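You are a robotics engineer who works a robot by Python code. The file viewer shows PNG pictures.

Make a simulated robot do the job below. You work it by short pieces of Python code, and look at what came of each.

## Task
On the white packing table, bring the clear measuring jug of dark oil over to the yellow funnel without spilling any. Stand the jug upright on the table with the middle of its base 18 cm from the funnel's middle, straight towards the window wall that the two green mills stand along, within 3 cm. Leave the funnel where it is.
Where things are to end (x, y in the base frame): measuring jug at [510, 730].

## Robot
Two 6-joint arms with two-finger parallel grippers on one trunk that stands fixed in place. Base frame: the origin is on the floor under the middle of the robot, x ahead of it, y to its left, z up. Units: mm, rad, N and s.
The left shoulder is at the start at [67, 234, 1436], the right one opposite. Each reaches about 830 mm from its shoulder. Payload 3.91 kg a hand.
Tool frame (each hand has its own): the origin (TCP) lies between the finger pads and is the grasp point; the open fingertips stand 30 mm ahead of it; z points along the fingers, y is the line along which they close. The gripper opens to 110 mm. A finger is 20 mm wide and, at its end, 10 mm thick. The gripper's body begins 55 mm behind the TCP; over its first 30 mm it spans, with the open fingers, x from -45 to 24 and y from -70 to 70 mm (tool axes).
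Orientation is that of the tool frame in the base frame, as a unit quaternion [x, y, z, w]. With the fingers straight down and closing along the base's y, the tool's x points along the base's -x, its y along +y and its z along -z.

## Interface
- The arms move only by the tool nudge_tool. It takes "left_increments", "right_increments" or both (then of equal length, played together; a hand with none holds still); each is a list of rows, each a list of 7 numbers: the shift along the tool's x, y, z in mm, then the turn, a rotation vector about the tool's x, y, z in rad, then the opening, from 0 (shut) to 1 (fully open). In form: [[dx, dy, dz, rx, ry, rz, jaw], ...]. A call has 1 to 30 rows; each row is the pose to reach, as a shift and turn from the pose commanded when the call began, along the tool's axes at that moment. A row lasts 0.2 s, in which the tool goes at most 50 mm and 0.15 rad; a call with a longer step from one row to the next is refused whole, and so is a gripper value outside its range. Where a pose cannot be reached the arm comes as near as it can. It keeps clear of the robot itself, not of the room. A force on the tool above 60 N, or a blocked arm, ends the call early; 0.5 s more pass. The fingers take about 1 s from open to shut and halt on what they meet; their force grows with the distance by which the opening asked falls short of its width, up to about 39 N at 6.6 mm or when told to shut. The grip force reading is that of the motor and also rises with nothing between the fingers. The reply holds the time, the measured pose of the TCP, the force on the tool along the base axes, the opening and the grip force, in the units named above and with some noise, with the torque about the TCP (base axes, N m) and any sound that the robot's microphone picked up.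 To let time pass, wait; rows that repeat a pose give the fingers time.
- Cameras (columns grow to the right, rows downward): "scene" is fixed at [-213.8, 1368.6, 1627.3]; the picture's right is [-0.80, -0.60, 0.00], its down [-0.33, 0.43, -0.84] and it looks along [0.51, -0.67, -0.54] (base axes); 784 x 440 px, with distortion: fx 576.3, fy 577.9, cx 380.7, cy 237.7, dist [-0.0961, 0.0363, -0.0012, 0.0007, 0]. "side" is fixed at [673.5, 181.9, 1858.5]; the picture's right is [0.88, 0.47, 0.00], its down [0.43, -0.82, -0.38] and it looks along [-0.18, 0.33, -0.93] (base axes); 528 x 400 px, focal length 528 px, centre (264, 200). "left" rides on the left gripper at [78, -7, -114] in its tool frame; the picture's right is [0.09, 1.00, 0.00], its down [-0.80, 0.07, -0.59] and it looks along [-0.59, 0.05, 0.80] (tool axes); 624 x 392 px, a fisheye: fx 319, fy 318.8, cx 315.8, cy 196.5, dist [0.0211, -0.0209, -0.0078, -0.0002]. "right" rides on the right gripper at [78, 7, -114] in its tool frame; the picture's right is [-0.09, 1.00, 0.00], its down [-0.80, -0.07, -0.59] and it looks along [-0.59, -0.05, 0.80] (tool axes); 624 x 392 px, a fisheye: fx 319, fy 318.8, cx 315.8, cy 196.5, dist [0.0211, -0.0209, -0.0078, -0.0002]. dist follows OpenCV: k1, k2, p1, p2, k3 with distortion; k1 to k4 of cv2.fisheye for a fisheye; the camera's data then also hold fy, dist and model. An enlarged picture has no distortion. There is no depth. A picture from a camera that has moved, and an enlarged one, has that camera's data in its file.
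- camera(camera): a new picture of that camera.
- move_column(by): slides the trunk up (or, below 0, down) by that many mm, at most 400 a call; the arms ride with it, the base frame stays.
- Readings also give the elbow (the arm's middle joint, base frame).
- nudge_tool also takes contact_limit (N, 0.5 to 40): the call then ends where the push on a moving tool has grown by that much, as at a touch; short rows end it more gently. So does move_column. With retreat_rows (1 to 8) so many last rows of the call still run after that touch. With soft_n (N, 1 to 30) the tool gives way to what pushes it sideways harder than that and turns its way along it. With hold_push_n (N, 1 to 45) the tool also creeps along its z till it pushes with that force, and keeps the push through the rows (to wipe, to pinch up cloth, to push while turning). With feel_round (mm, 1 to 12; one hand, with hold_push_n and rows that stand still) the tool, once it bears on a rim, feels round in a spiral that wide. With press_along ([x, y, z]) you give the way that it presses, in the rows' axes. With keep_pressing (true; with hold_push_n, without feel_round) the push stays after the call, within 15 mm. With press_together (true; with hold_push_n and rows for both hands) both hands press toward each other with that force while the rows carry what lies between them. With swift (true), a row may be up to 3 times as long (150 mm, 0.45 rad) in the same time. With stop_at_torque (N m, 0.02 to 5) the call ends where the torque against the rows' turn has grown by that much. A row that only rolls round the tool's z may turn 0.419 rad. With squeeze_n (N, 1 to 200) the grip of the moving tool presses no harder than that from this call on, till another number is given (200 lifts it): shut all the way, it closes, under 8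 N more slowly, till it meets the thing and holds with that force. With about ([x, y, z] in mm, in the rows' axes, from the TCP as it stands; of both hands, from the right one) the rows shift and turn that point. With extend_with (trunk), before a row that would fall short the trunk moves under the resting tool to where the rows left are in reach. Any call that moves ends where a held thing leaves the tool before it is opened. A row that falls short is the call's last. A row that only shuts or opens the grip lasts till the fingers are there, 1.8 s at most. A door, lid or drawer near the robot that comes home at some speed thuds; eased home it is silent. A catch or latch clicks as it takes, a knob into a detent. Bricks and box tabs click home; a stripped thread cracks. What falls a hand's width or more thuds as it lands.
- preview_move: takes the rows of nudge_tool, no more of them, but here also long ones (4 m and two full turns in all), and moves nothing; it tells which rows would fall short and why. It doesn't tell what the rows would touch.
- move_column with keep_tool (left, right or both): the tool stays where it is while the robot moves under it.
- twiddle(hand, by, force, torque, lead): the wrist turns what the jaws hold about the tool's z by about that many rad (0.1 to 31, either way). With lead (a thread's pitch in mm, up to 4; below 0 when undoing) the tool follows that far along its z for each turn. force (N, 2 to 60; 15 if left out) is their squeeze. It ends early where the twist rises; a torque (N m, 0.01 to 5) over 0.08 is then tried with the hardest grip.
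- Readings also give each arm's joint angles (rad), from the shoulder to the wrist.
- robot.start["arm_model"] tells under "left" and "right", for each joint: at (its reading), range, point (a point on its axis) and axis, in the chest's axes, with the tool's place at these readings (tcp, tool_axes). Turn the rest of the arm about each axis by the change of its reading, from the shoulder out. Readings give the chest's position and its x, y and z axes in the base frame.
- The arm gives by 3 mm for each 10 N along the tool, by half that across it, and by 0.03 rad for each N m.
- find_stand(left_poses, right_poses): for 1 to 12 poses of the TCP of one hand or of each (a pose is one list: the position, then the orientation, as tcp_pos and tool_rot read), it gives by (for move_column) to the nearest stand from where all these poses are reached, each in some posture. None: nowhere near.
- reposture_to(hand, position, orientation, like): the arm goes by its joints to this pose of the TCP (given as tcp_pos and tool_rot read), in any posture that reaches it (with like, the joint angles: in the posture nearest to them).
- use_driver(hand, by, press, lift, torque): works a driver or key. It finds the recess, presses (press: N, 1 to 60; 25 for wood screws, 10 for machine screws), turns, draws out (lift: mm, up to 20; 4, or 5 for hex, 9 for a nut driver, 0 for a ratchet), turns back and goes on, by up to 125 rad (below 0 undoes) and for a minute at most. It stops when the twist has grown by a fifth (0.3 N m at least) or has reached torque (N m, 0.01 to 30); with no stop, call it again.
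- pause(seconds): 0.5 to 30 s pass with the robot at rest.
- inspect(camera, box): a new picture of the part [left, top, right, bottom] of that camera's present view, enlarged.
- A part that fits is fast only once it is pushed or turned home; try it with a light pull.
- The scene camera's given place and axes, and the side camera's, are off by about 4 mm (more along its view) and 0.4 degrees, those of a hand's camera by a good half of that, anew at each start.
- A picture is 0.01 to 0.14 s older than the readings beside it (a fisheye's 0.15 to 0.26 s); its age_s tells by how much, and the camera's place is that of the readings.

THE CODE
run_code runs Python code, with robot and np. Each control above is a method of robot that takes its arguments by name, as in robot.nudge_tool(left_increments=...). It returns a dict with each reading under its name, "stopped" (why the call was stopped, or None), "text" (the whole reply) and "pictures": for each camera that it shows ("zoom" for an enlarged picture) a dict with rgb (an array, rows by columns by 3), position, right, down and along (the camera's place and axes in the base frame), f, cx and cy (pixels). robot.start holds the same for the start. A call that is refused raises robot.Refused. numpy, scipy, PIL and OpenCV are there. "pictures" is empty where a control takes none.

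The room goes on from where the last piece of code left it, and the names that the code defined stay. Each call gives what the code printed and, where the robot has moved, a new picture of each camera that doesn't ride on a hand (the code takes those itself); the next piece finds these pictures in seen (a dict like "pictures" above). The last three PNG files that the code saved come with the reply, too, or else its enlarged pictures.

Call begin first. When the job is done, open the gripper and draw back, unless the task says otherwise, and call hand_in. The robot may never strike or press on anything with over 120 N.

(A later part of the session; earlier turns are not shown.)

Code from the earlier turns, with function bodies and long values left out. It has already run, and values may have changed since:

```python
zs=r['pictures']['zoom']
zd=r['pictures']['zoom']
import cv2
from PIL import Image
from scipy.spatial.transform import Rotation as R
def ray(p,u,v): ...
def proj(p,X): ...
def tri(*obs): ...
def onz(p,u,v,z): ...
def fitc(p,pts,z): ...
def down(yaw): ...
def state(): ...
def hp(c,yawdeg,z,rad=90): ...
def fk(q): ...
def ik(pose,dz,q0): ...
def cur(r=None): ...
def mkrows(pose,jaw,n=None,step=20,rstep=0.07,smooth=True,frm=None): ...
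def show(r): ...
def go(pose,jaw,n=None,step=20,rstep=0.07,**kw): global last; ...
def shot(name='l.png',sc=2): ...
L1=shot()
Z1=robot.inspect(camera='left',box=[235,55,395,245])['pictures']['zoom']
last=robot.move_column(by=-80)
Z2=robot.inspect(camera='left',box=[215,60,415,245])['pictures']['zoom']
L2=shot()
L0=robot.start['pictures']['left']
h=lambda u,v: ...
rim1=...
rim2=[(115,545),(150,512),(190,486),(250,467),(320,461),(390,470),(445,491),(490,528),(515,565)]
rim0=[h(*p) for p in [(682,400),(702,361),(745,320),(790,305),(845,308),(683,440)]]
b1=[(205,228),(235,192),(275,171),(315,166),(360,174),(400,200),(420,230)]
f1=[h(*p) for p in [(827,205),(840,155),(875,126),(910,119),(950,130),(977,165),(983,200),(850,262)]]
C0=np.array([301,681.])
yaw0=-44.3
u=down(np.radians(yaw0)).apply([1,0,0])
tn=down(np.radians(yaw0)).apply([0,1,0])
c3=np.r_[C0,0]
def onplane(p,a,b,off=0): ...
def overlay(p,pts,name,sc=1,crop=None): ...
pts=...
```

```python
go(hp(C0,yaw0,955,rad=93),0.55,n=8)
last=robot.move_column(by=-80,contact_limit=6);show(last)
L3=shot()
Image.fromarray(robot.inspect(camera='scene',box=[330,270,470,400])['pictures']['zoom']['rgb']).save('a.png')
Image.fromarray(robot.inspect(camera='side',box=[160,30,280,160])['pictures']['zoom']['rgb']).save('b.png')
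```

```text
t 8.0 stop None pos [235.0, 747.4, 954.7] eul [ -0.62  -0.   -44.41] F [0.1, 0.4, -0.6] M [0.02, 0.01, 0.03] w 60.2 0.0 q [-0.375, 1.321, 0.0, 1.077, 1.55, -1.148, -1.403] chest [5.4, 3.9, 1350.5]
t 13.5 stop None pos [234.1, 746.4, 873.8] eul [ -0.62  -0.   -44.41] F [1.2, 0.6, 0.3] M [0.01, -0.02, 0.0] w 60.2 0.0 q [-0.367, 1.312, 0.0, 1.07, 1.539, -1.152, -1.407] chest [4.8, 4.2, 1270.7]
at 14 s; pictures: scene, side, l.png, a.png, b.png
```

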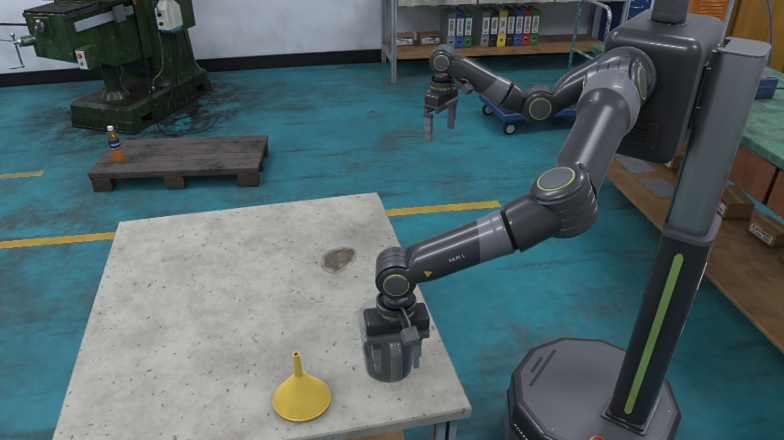

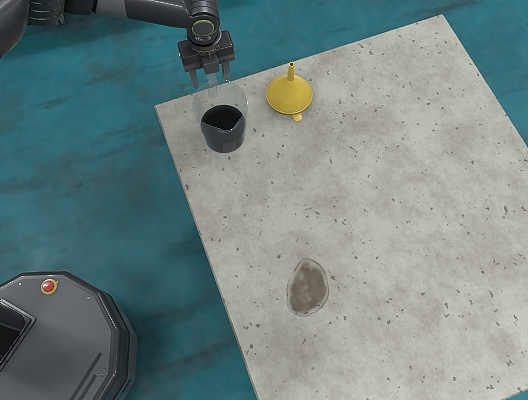

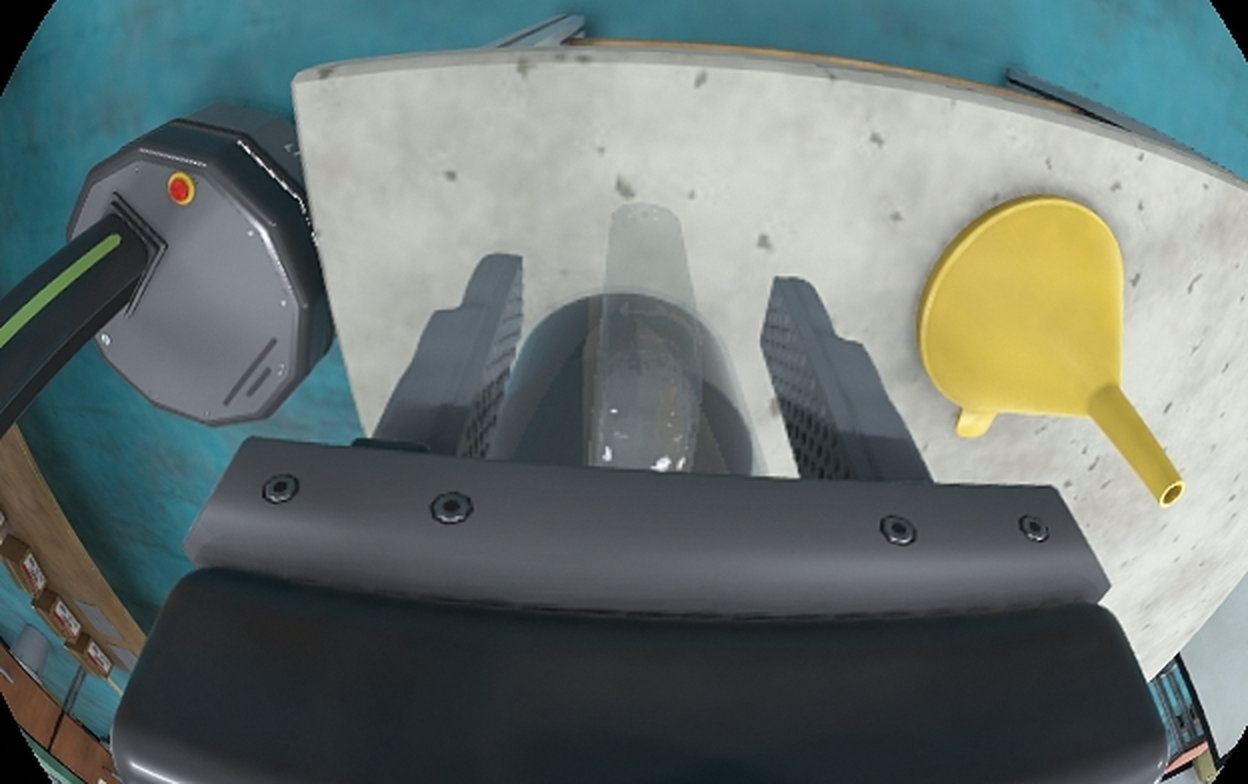

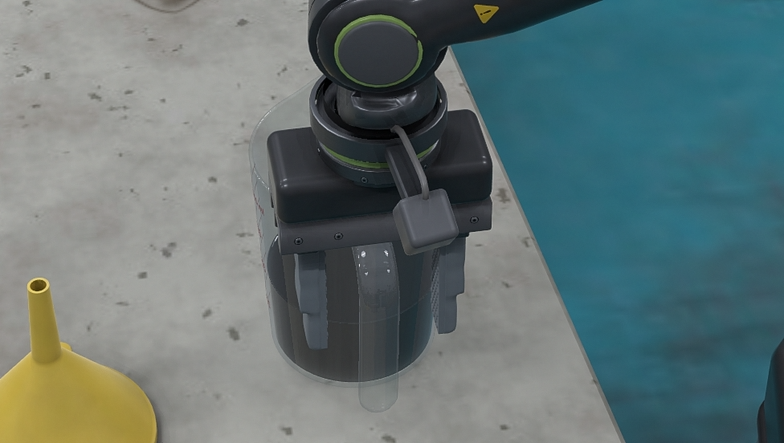

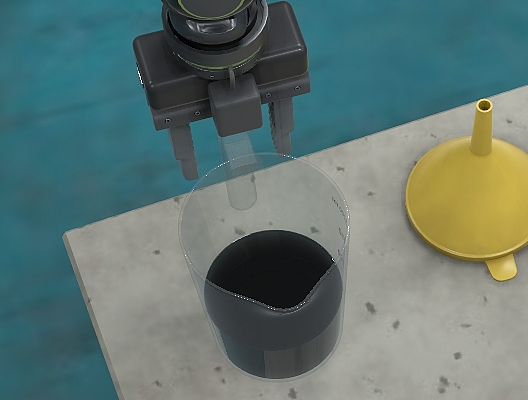

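```python
go(hp(C0,yaw0,853,rad=92.5),0.36,n=8,contact_limit=4)
L4=shot()
Image.fromarray(robot.inspect(camera='scene',box=[330,270,470,400])['pictures']['zoom']['rgb']).save('a.png')
Image.fromarray(robot.inspect(camera='side',box=[160,30,280,160])['pictures']['zoom']['rgb']).save('b.png')
```

```text
t 15.3 stop None pos [235.9, 745.8, 854.3] eul [  0.17   0.19 -44.56] F [-0.9, 0.6, 0.4] M [-0.02, 0.0, -0.02] w 39.8 0.0 q [-0.323, 1.255, 0.0, 1.035, 1.47, -1.143, -1.419] chest [5.0, 4.3, 1270.7]
at 15 s; pictures: scene, side, l.png, a.png, b.png
```

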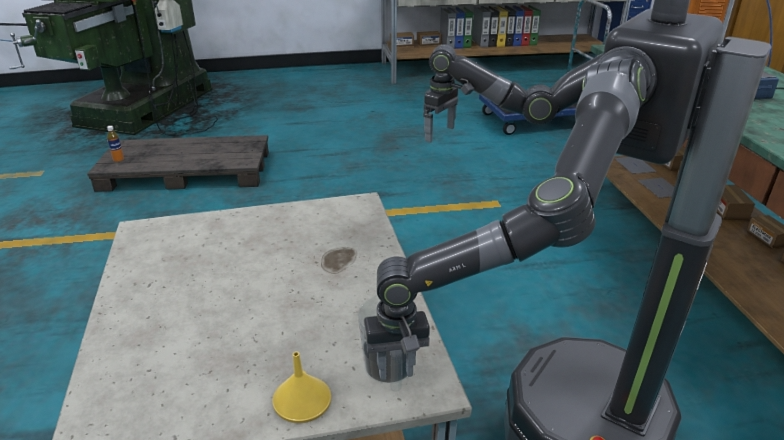

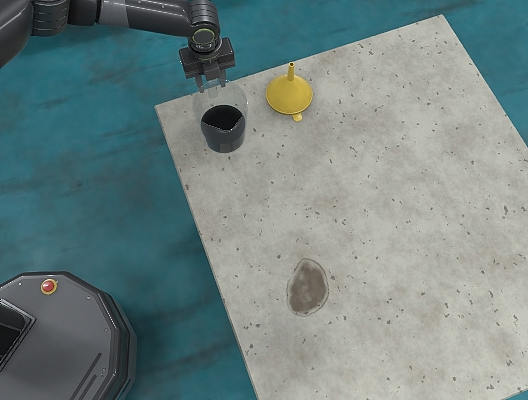

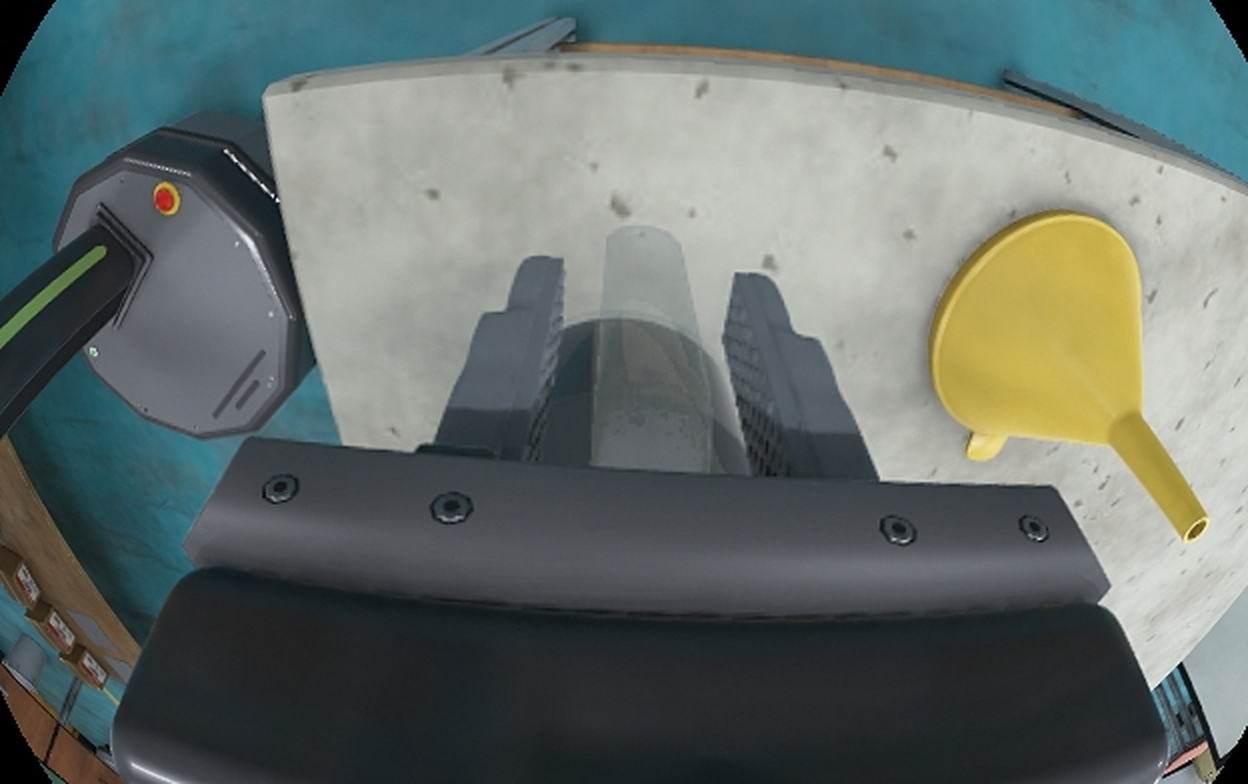

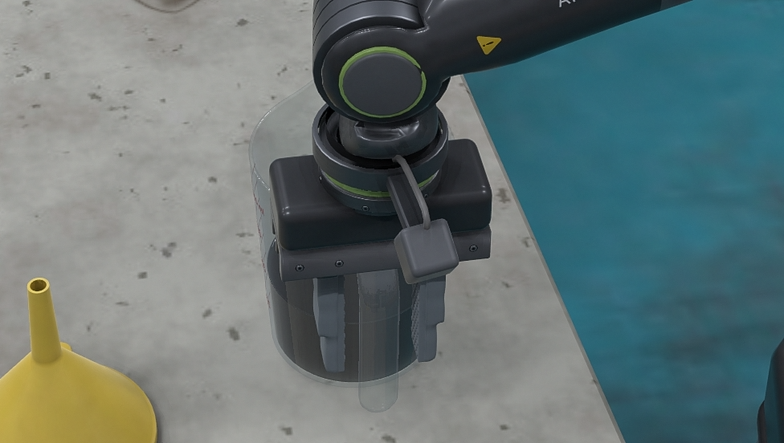

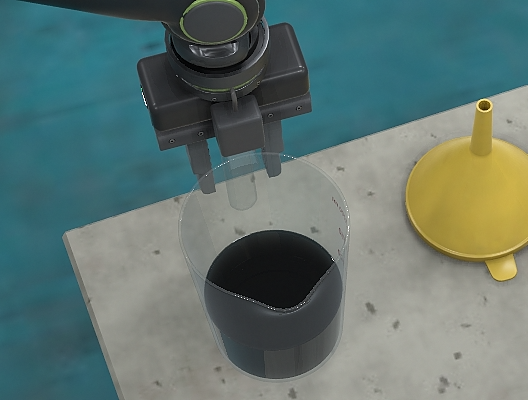

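```python
print(tri((L4,*h(643,234)),(Z1,320,70),(Z2,324,148),(L0,*h(879,214))))
last=robot.nudge_tool(left_increments=[[0,0,0,0,0,0,j] for j in (0.3,0.25,0.2,0.15,0.1,0,0,0)]);show(last)
G0=last
L5=shot()
ZA=robot.inspect(camera='scene',box=[330,270,470,400])['pictures']['zoom'];Image.fromarray(ZA['rgb']).save('a.png')
ZB=robot.inspect(camera='side',box=[160,30,280,160])['pictures']['zoom'];Image.fromarray(ZB['rgb']).save('b.png')
```

```text
(array([235.2, 747. , 778.4]), [3.7, 1.1, 1.5, 3.7])
t 17.7 stop None pos [235.4, 745.9, 854.1] eul [  0.11   0.04 -44.56] F [0.9, -1.1, 0.0] M [0.05, -0.03, 0.01] w 21.7 31.9 q [-0.325, 1.255, 0.0, 1.035, 1.473, -1.141, -1.422] chest [5.1, 4.3, 1270.7]
at 18 s; pictures: scene, side, l.png, a.png, b.png
```

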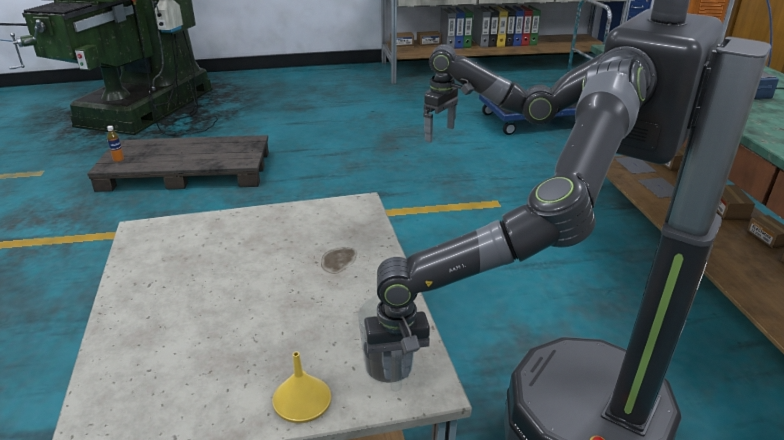

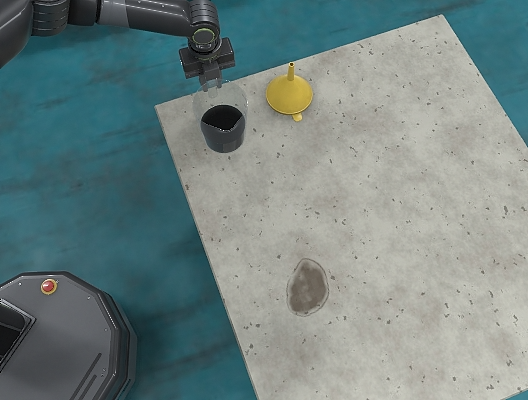

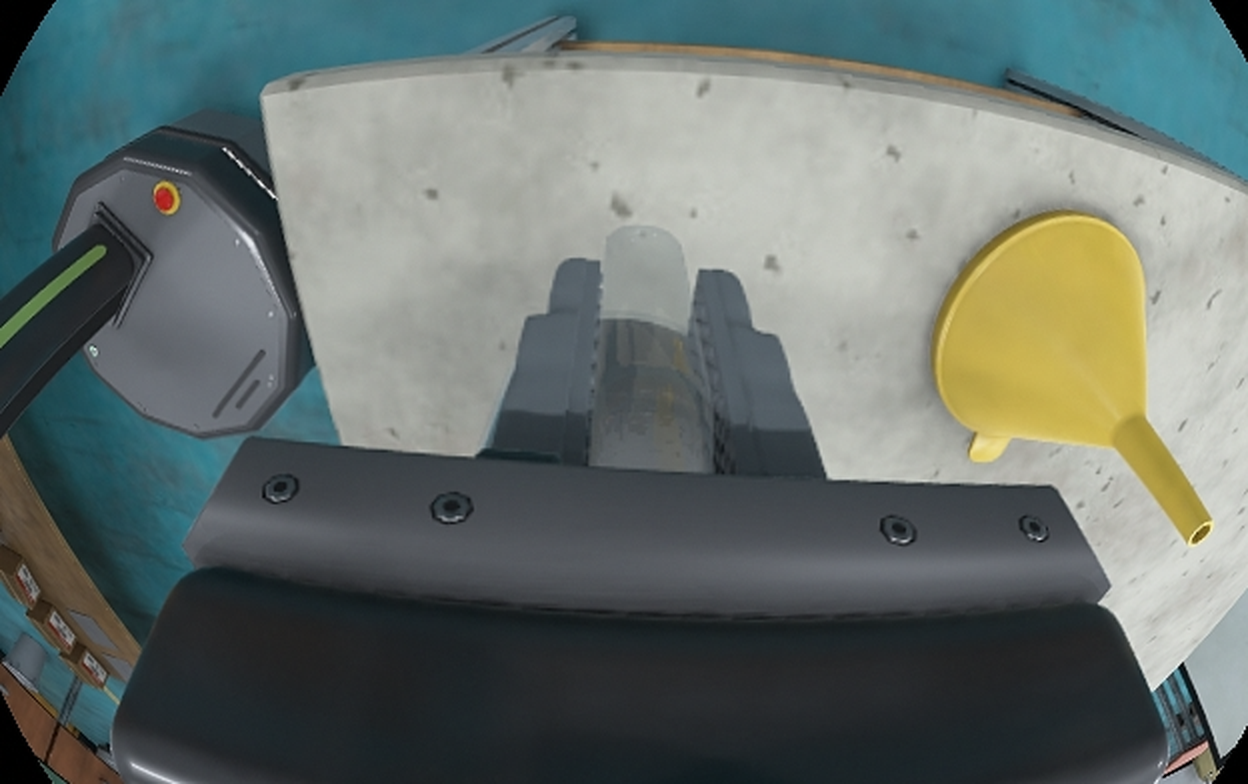

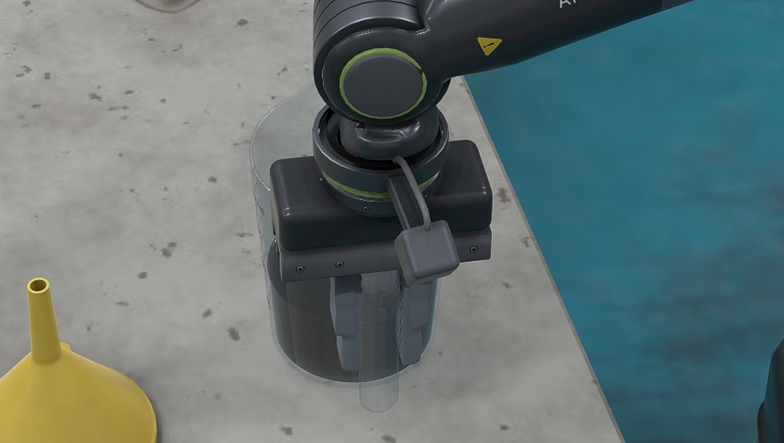

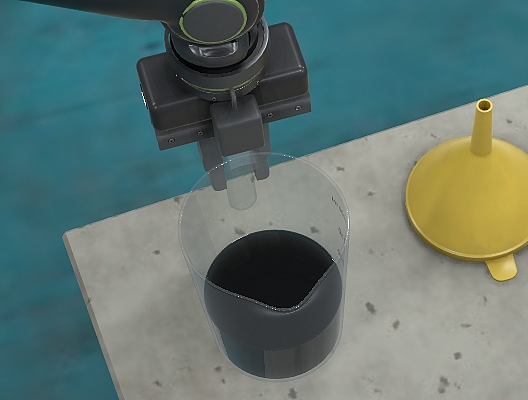

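```python
last=robot.nudge_tool(left_increments=[[0,0,-15*k/10,0,0,0,0] for k in range(1,11)]);show(last)
last=robot.pause(seconds=1);show(last)
L6=shot()
Image.fromarray(robot.inspect(camera='scene',box=[330,270,470,400])['pictures']['zoom']['rgb']).save('a.png')
Image.fromarray(robot.inspect(camera='side',box=[160,30,280,160])['pictures']['zoom']['rgb']).save('b.png')
```

```text
t 20.0 stop None pos [236.0, 746.5, 867.4] eul [  0.26  -0.02 -44.67] F [0.2, 0.3, -5.0] M [0.3, 0.35, -0.01] w 21.7 31.4 q [-0.368, 1.302, 0.0, 1.075, 1.524, -1.131, -1.403] chest [5.0, 5.7, 1271.0]
t 21.0 stop None pos [236.0, 746.6, 867.2] eul [  0.21   0.09 -44.67] F [0.3, 0.3, -5.4] M [0.32, 0.35, -0.03] w 21.7 31.8 q [-0.368, 1.302, 0.0, 1.075, 1.524, -1.131, -1.403] chest [5.1, 5.8, 1271.0]
at 21 s; pictures: scene, side, l.png, a.png, b.png
```

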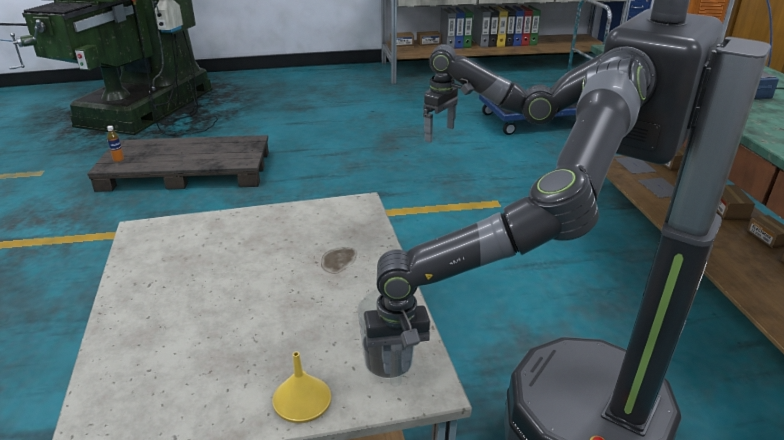

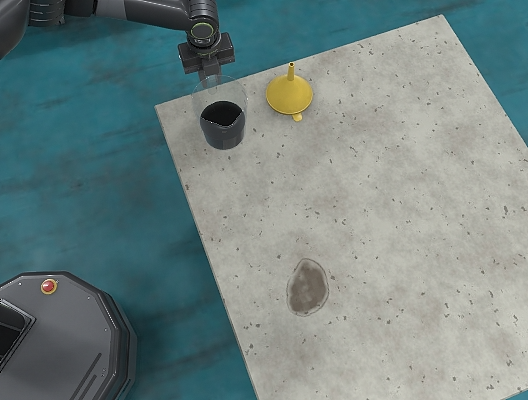

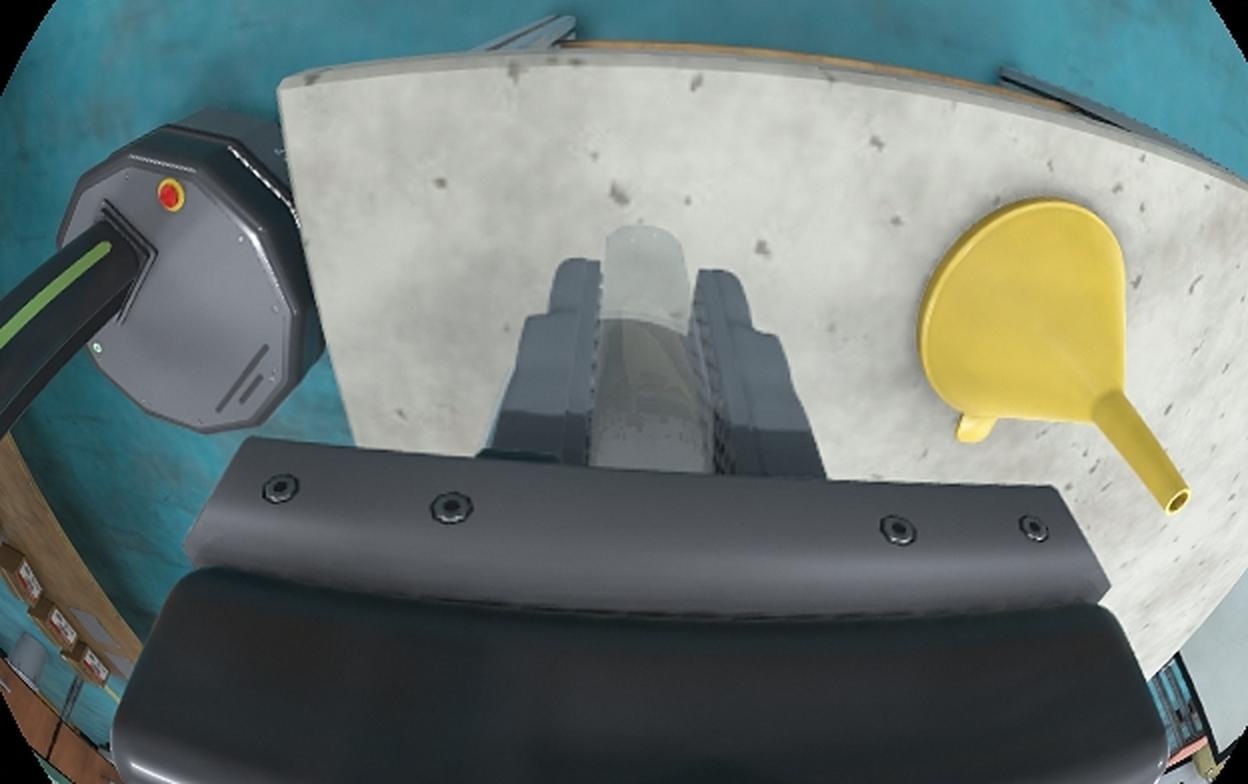

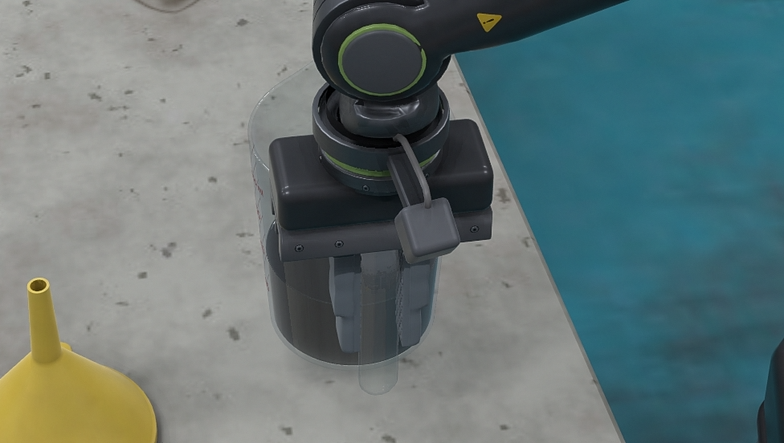

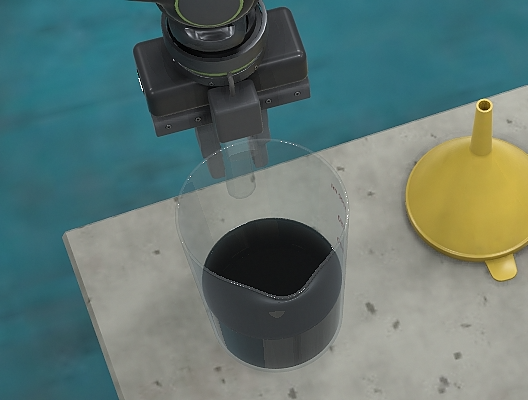

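```python
go(hp(C0,-44.6,892,rad=92.5),0,n=10)
p0,r0=cur()
C1=np.array([510,730.]);yaw1=20
rows=[]
for k in np.arange(1,31)/30:
    s=k*k*(3-2*k)
    c=C0+(C1-C0)*s+np.array([0.228,-0.974])*25*np.sin(np.pi*s)
    P=hp(c,-44.6+(yaw1+44.6)*s,892,rad=92.5)
    rows.append([*map(float,r0.inv().apply(np.array(P[:3])-p0)),*map(float,(r0.inv()*R.from_quat(P[3:])).as_rotvec()),0])
pv=robot.preview_move(left_increments=rows)['text'];print(pv)
if 'every row is in reach' in pv and last['left_force'][2]<-3.5:
    last=robot.nudge_tool(left_increments=rows);show(last)
    last=robot.pause(seconds=1);show(last)
L7=shot()
Image.fromarray(robot.inspect(camera='scene',box=[200,230,400,430])['pictures']['zoom']['rgb']).save('a.png')
Image.fromarray(robot.inspect(camera='side',box=[230,30,400,200])['pictures']['zoom']['rgb']).save('b.png')
```

```text
t 23.2 stop None pos [234.5, 746.0, 892.9] eul [ -0.02  -0.26 -44.67] F [-0.1, -0.9, -5.1] M [0.33, 0.34, -0.03] w 21.7 31.3 q [-0.442, 1.381, 0.0, 1.129, 1.62, -1.112, -1.384] chest [5.0, 5.7, 1271.0]
every row is in reach
t 29.3 stop None pos [422.5, 698.5, 890.1] eul [ 0.38  0.17 20.15] F [0.0, 0.2, -6.0] M [-0.17, 0.39, 0.02] w 21.7 31.9 q [0.3, 1.058, 0.0, 0.881, 0.995, -1.494, -0.166] chest [5.9, 5.2, 1270.8]
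t 30.3 stop None pos [422.4, 698.7, 890.3] eul [ 0.38  0.17 20.15] F [-0.1, 0.2, -5.4] M [-0.15, 0.41, -0.02] w 21.7 31.3 q [0.3, 1.058, 0.0, 0.881, 0.995, -1.494, -0.166] chest [5.9, 5.3, 1270.8]
at 30 s; pictures: scene, side, l.png, a.png, b.png
```

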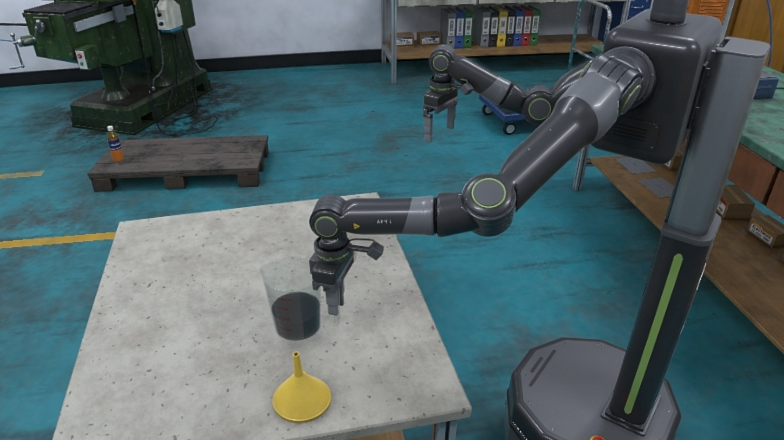

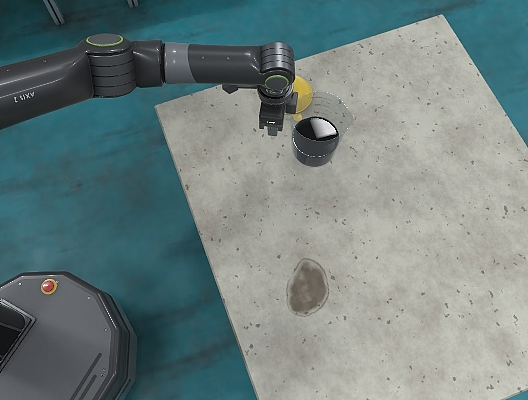

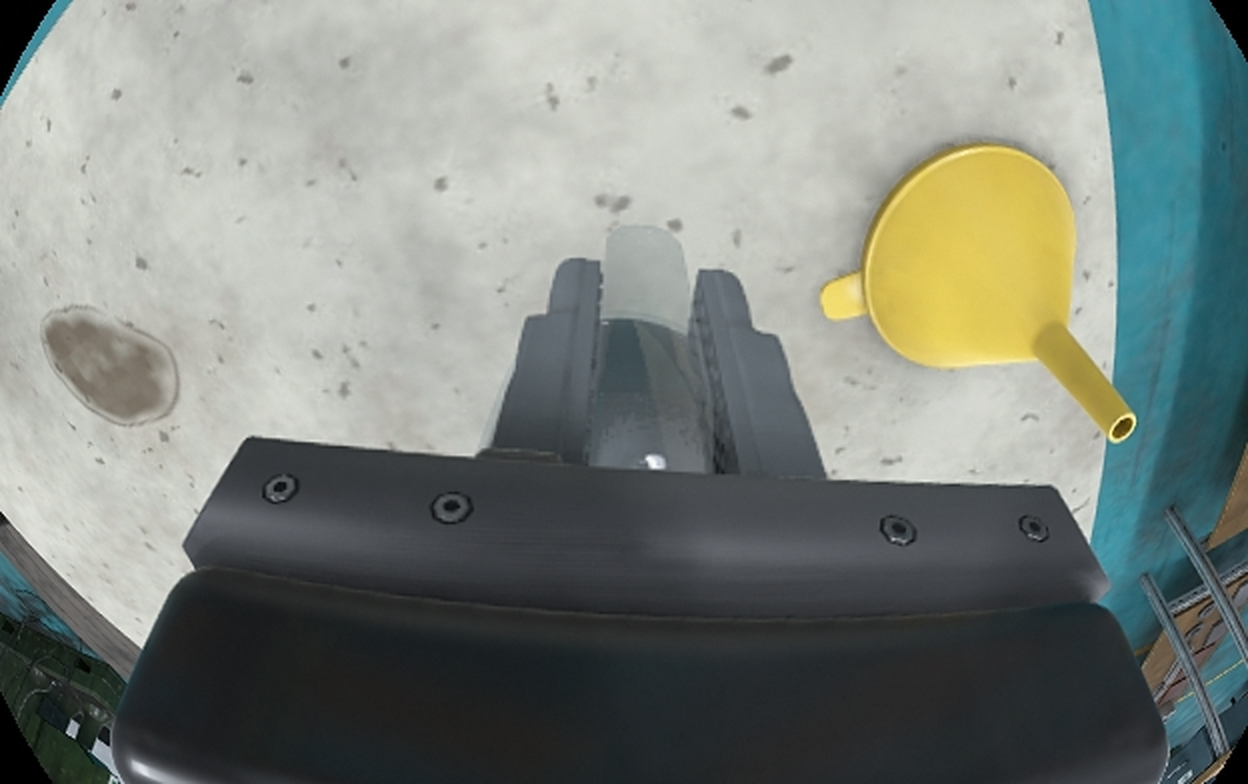

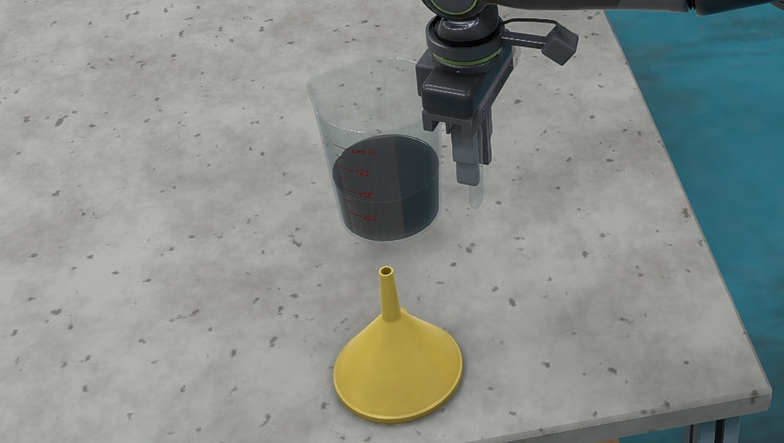

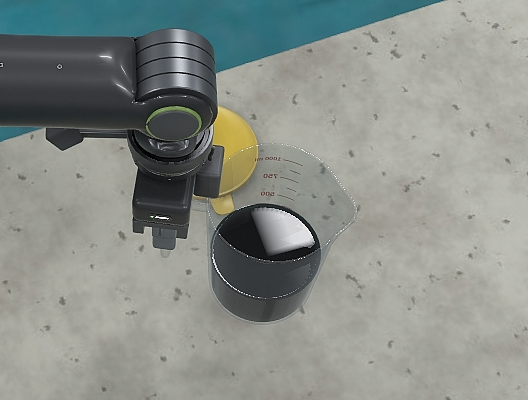

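```python
print('funnel tip',tri((L1,*h(989,286)),(L2,*h(1067,370)),(L3,*h(1172,492)),(L4,*h(1196,528)),(L7,*h(1122,427))))
go(hp((512,731),20,866,rad=92.5),0,n=10)
go(hp((512,731),20,850,rad=92.5),0,n=20,contact_limit=4)
print(last['text'][-300:])
last=robot.pause(seconds=1);show(last)
Image.fromarray(robot.inspect(camera='scene',box=[220,250,380,400])['pictures']['zoom']['rgb']).save('a.png')
```

```text
funnel tip (array([382.5, 856. , 878.1]), [1.6, 0.8, 2.2, 0.7, 2.2])
t 32.6 stop None pos [425.5, 698.9, 866.6] eul [-0.06 -0.34 20.15] F [-0.6, -0.5, -5.4] M [-0.15, 0.43, -0.01] w 21.7 31.5 q [0.335, 1.014, 0.0, 0.789, 0.958, -1.443, -0.216] chest [6.0, 5.2, 1270.8]
t 37.0 stop stopped in row 20 (left hand): the force on the tool changed by as much as was asked; the commanded pose now lies on the row's line, as far along as the tool got pos [425.8, 698.7, 853.8] eul [ 0.    0.   20.15] F [0.8, -0.1, -3.0] M [-0.1, 0.31, 0.0] w 21.7 31.6 q [0.353, 0.991, 0.0, 0.733, 0.935, -1.412, -0.246] chest [5.8, 4.7, 1270.8]
 up): [-767.0, 173.0]
chest position: [5.8, 4.7, 1270.8]
chest axes: [[1.0, -0.0001, -0.0045], [0.0, 1.0, -0.0034], [0.0045, 0.0034, 1.0]]
stopped in row 20 (left hand): the force on the tool changed by as much as was asked; the commanded pose now lies on the row's line, as far along as the tool got
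t 38.0 stop None pos [425.8, 698.2, 853.7] eul [ 0.    0.   20.28] F [-1.0, -0.3, -3.4] M [-0.05, 0.32, -0.02] w 21.7 31.6 q [0.351, 0.99, 0.0, 0.737, 0.935, -1.414, -0.241] chest [5.7, 4.9, 1270.8]
at 38 s; pictures: scene, side, a.png
```

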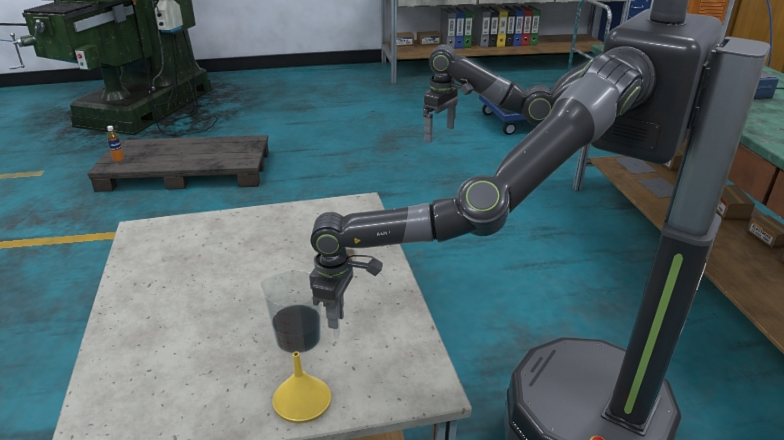

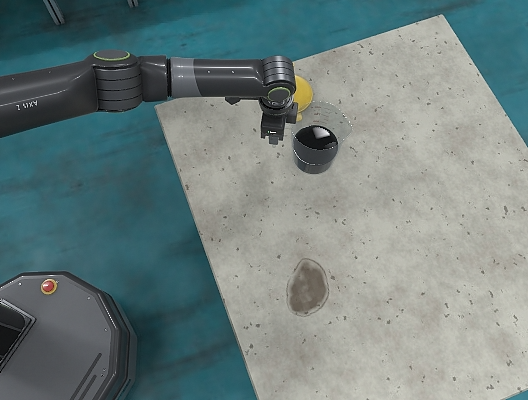

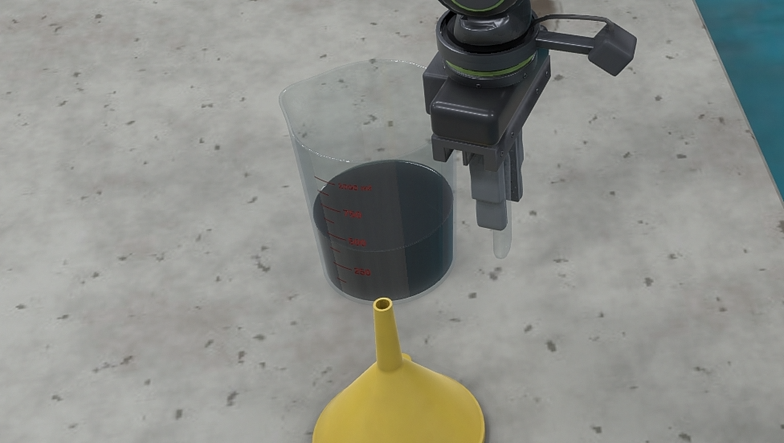

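```python
last=robot.nudge_tool(left_increments=[[0,0,z,0,0,0,0] for z in (0.4,0.8,1.0,1.0,1.0)]);show(last)
last=robot.nudge_tool(left_increments=[[0,0,0,0,0,0,j] for j in (0.14,0.17,0.2,0.23,0.27,0.32,0.4,0.5,0.5)]);show(last)
L8=shot()
Image.fromarray(robot.inspect(camera='scene',box=[220,250,380,400])['pictures']['zoom']['rgb']).save('a.png')
```

```text
t 39.1 stop None pos [425.7, 698.5, 852.1] eul [ 0.09 -0.13 20.28] F [-0.3, -0.2, -1.6] M [-0.06, 0.25, 0.04] w 21.7 31.2 q [0.351, 0.99, 0.0, 0.737, 0.935, -1.412, -0.241] chest [5.4, 4.7, 1270.9]
t 43.4 stop None pos [424.5, 697.5, 853.6] eul [ 0.    0.   20.15] F [0.4, -0.8, 0.7] M [0.0, 0.01, 0.03] w 55.2 0.0 q [0.342, 0.991, 0.0, 0.749, 0.941, -1.415, -0.237] chest [6.2, 3.4, 1272.4]
at 43 s; pictures: scene, side, l.png, a.png
```

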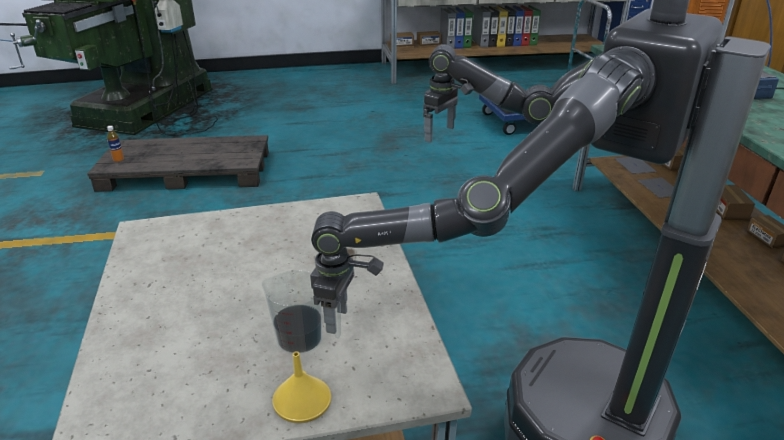

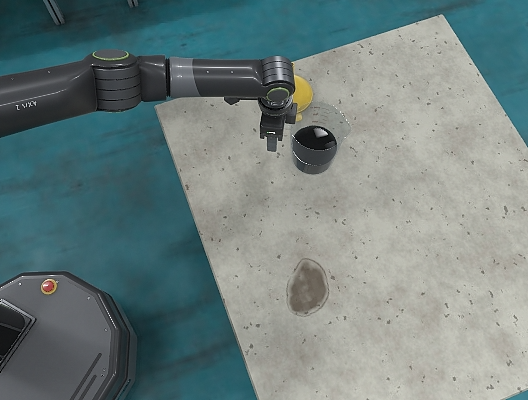

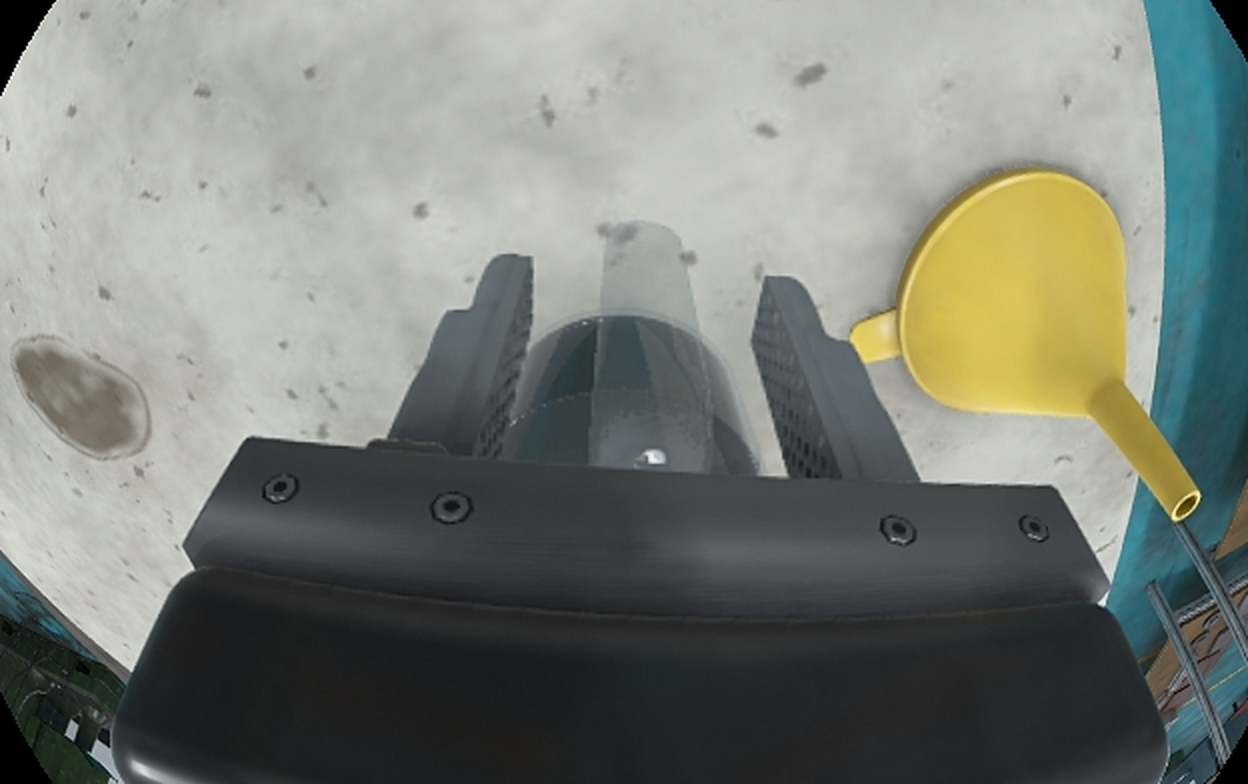

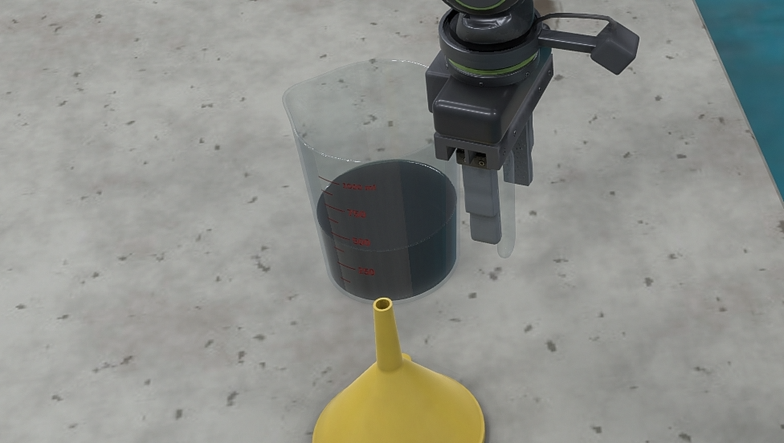

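```python
last=robot.move_column(by=150,contact_limit=5);show(last)
if last['stopped'] is None:
    ZH=robot.inspect(camera='left',box=[225,70,415,250])['pictures']['zoom'];Image.fromarray(ZH['rgb']).save('h.png')
    P=[220,590,1030]+down(0).as_quat().tolist()
    print(robot.preview_move(left_increments=mkrows(P,1.0))['text'])
    go(P,1.0)
ZA=robot.inspect(camera='scene',box=[210,260,390,430])['pictures']['zoom'];Image.fromarray(ZA['rgb']).save('a.png')
ZB=robot.inspect(camera='side',box=[240,50,380,190])['pictures']['zoom'];Image.fromarray(ZB['rgb']).save('b.png')
```

```text
t 53.2 stop None pos [423.4, 695.2, 1002.2] eul [ 0.    0.   20.15] F [0.0, -0.4, 0.5] M [0.01, 0.01, -0.01] w 55.2 0.1 q [0.34, 0.993, 0.0, 0.756, 0.942, -1.419, -0.234] chest [6.0, 3.9, 1420.2]
every row is in reach
t 57.2 stop None pos [221.2, 591.2, 1029.1] eul [ 0.23  0.   -0.11] F [0.3, 0.7, 0.0] M [-0.01, -0.02, 0.01] w 109.8 0.0 q [-0.799, 1.518, 0.0, 1.792, 1.398, -0.812, 0.063] chest [3.7, 3.3, 1419.8]
at 57 s; pictures: scene, side, h.png, a.png, b.png
```

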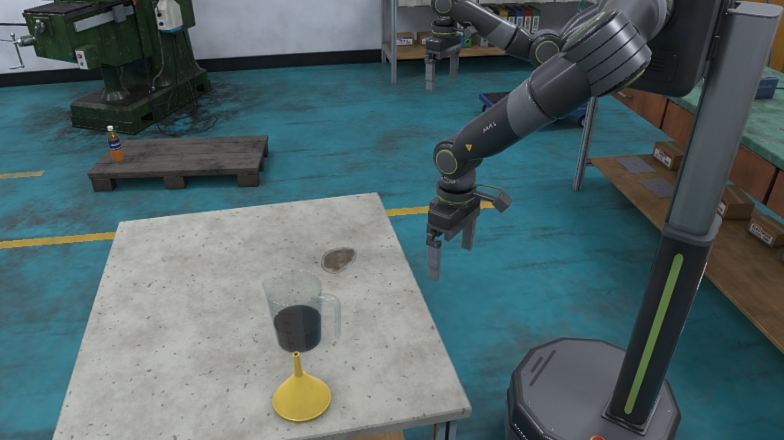

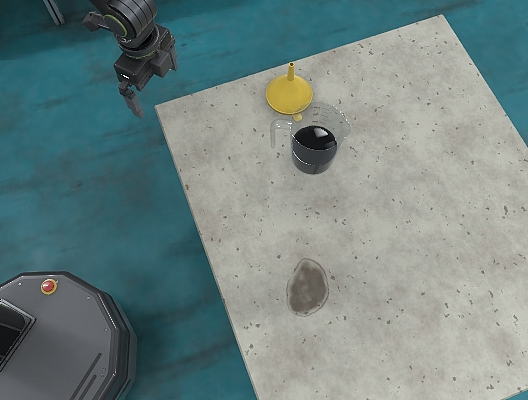

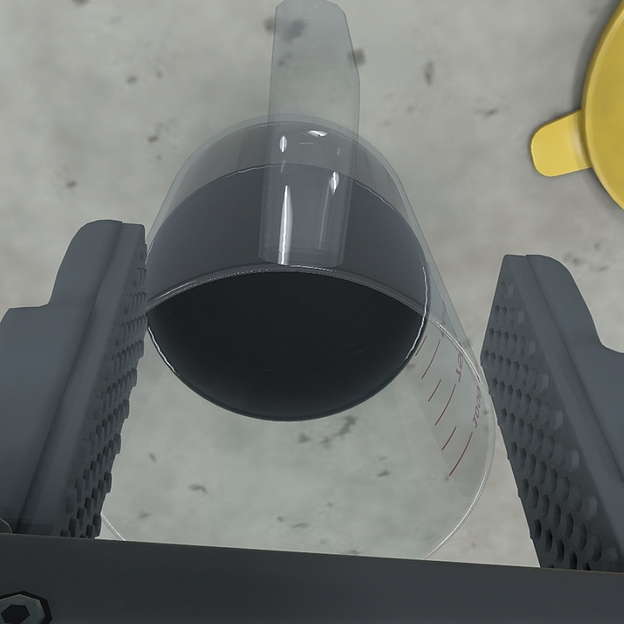

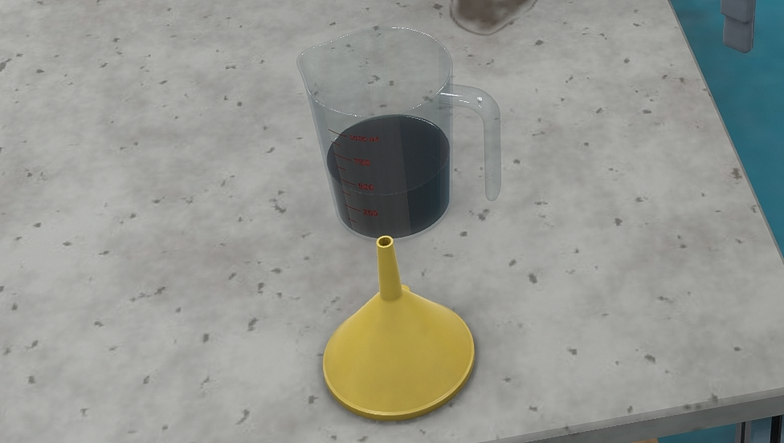

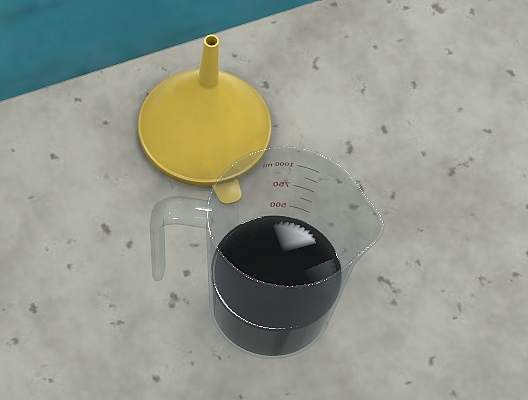

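```python
jb=fitc(ZB,[(214,318),(226,340),(248,355),(272,359),(298,353),(320,337),(331,315)],750);print('jug side',jb)
ja=fitc(ZA,[(337,205),(346,224),(365,236),(410,237),(435,224),(447,205)],750);print('jug scene',ja)
print('rim hand',fitc(ZH,[(150,305),(215,275),(290,266),(365,279),(430,315),(480,375),(495,445),(470,512),(430,555),(120,537)],899))
fb=fitc(ZB,[(138,124),(146,153),(172,178),(203,186),(240,177),(264,153),(272,124)],752);print('funnel side',fb)
fa=fitc(ZA,[(323,364),(335,396),(365,415),(395,420),(435,410),(465,383),(475,352)],752);print('funnel scene',fa)
for j,f in((jb,fb),(ja,fa)): d=j[0][:2]-f[0][:2];print(d,np.linalg.norm(d))
print('tip now',tri((ZA,385,241),(ZB,211,41)))
```

```text
jug side (array([511.5, 728.9,  49.1]), np.float64(0.8))
jug scene (array([499.8, 721.3,  47.6]), np.float64(0.8))
rim hand (array([508.8, 731. ,  59.3]), np.float64(0.3))
funnel side (array([386.7, 854.3,  57.5]), np.float64(1.0))
funnel scene (array([373.1, 846.6,  57.3]), np.float64(0.7))
[ 124.8 -125.4] 176.91862536205733
[ 126.7 -125.3] 178.19365869749691
tip now (array([381.4, 849.6, 873. ]), [6.6, 6.6])
at 57 s; pictures: none, as the robot has not moved
```

Request:
hand_in()

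```text
Handed in.
```

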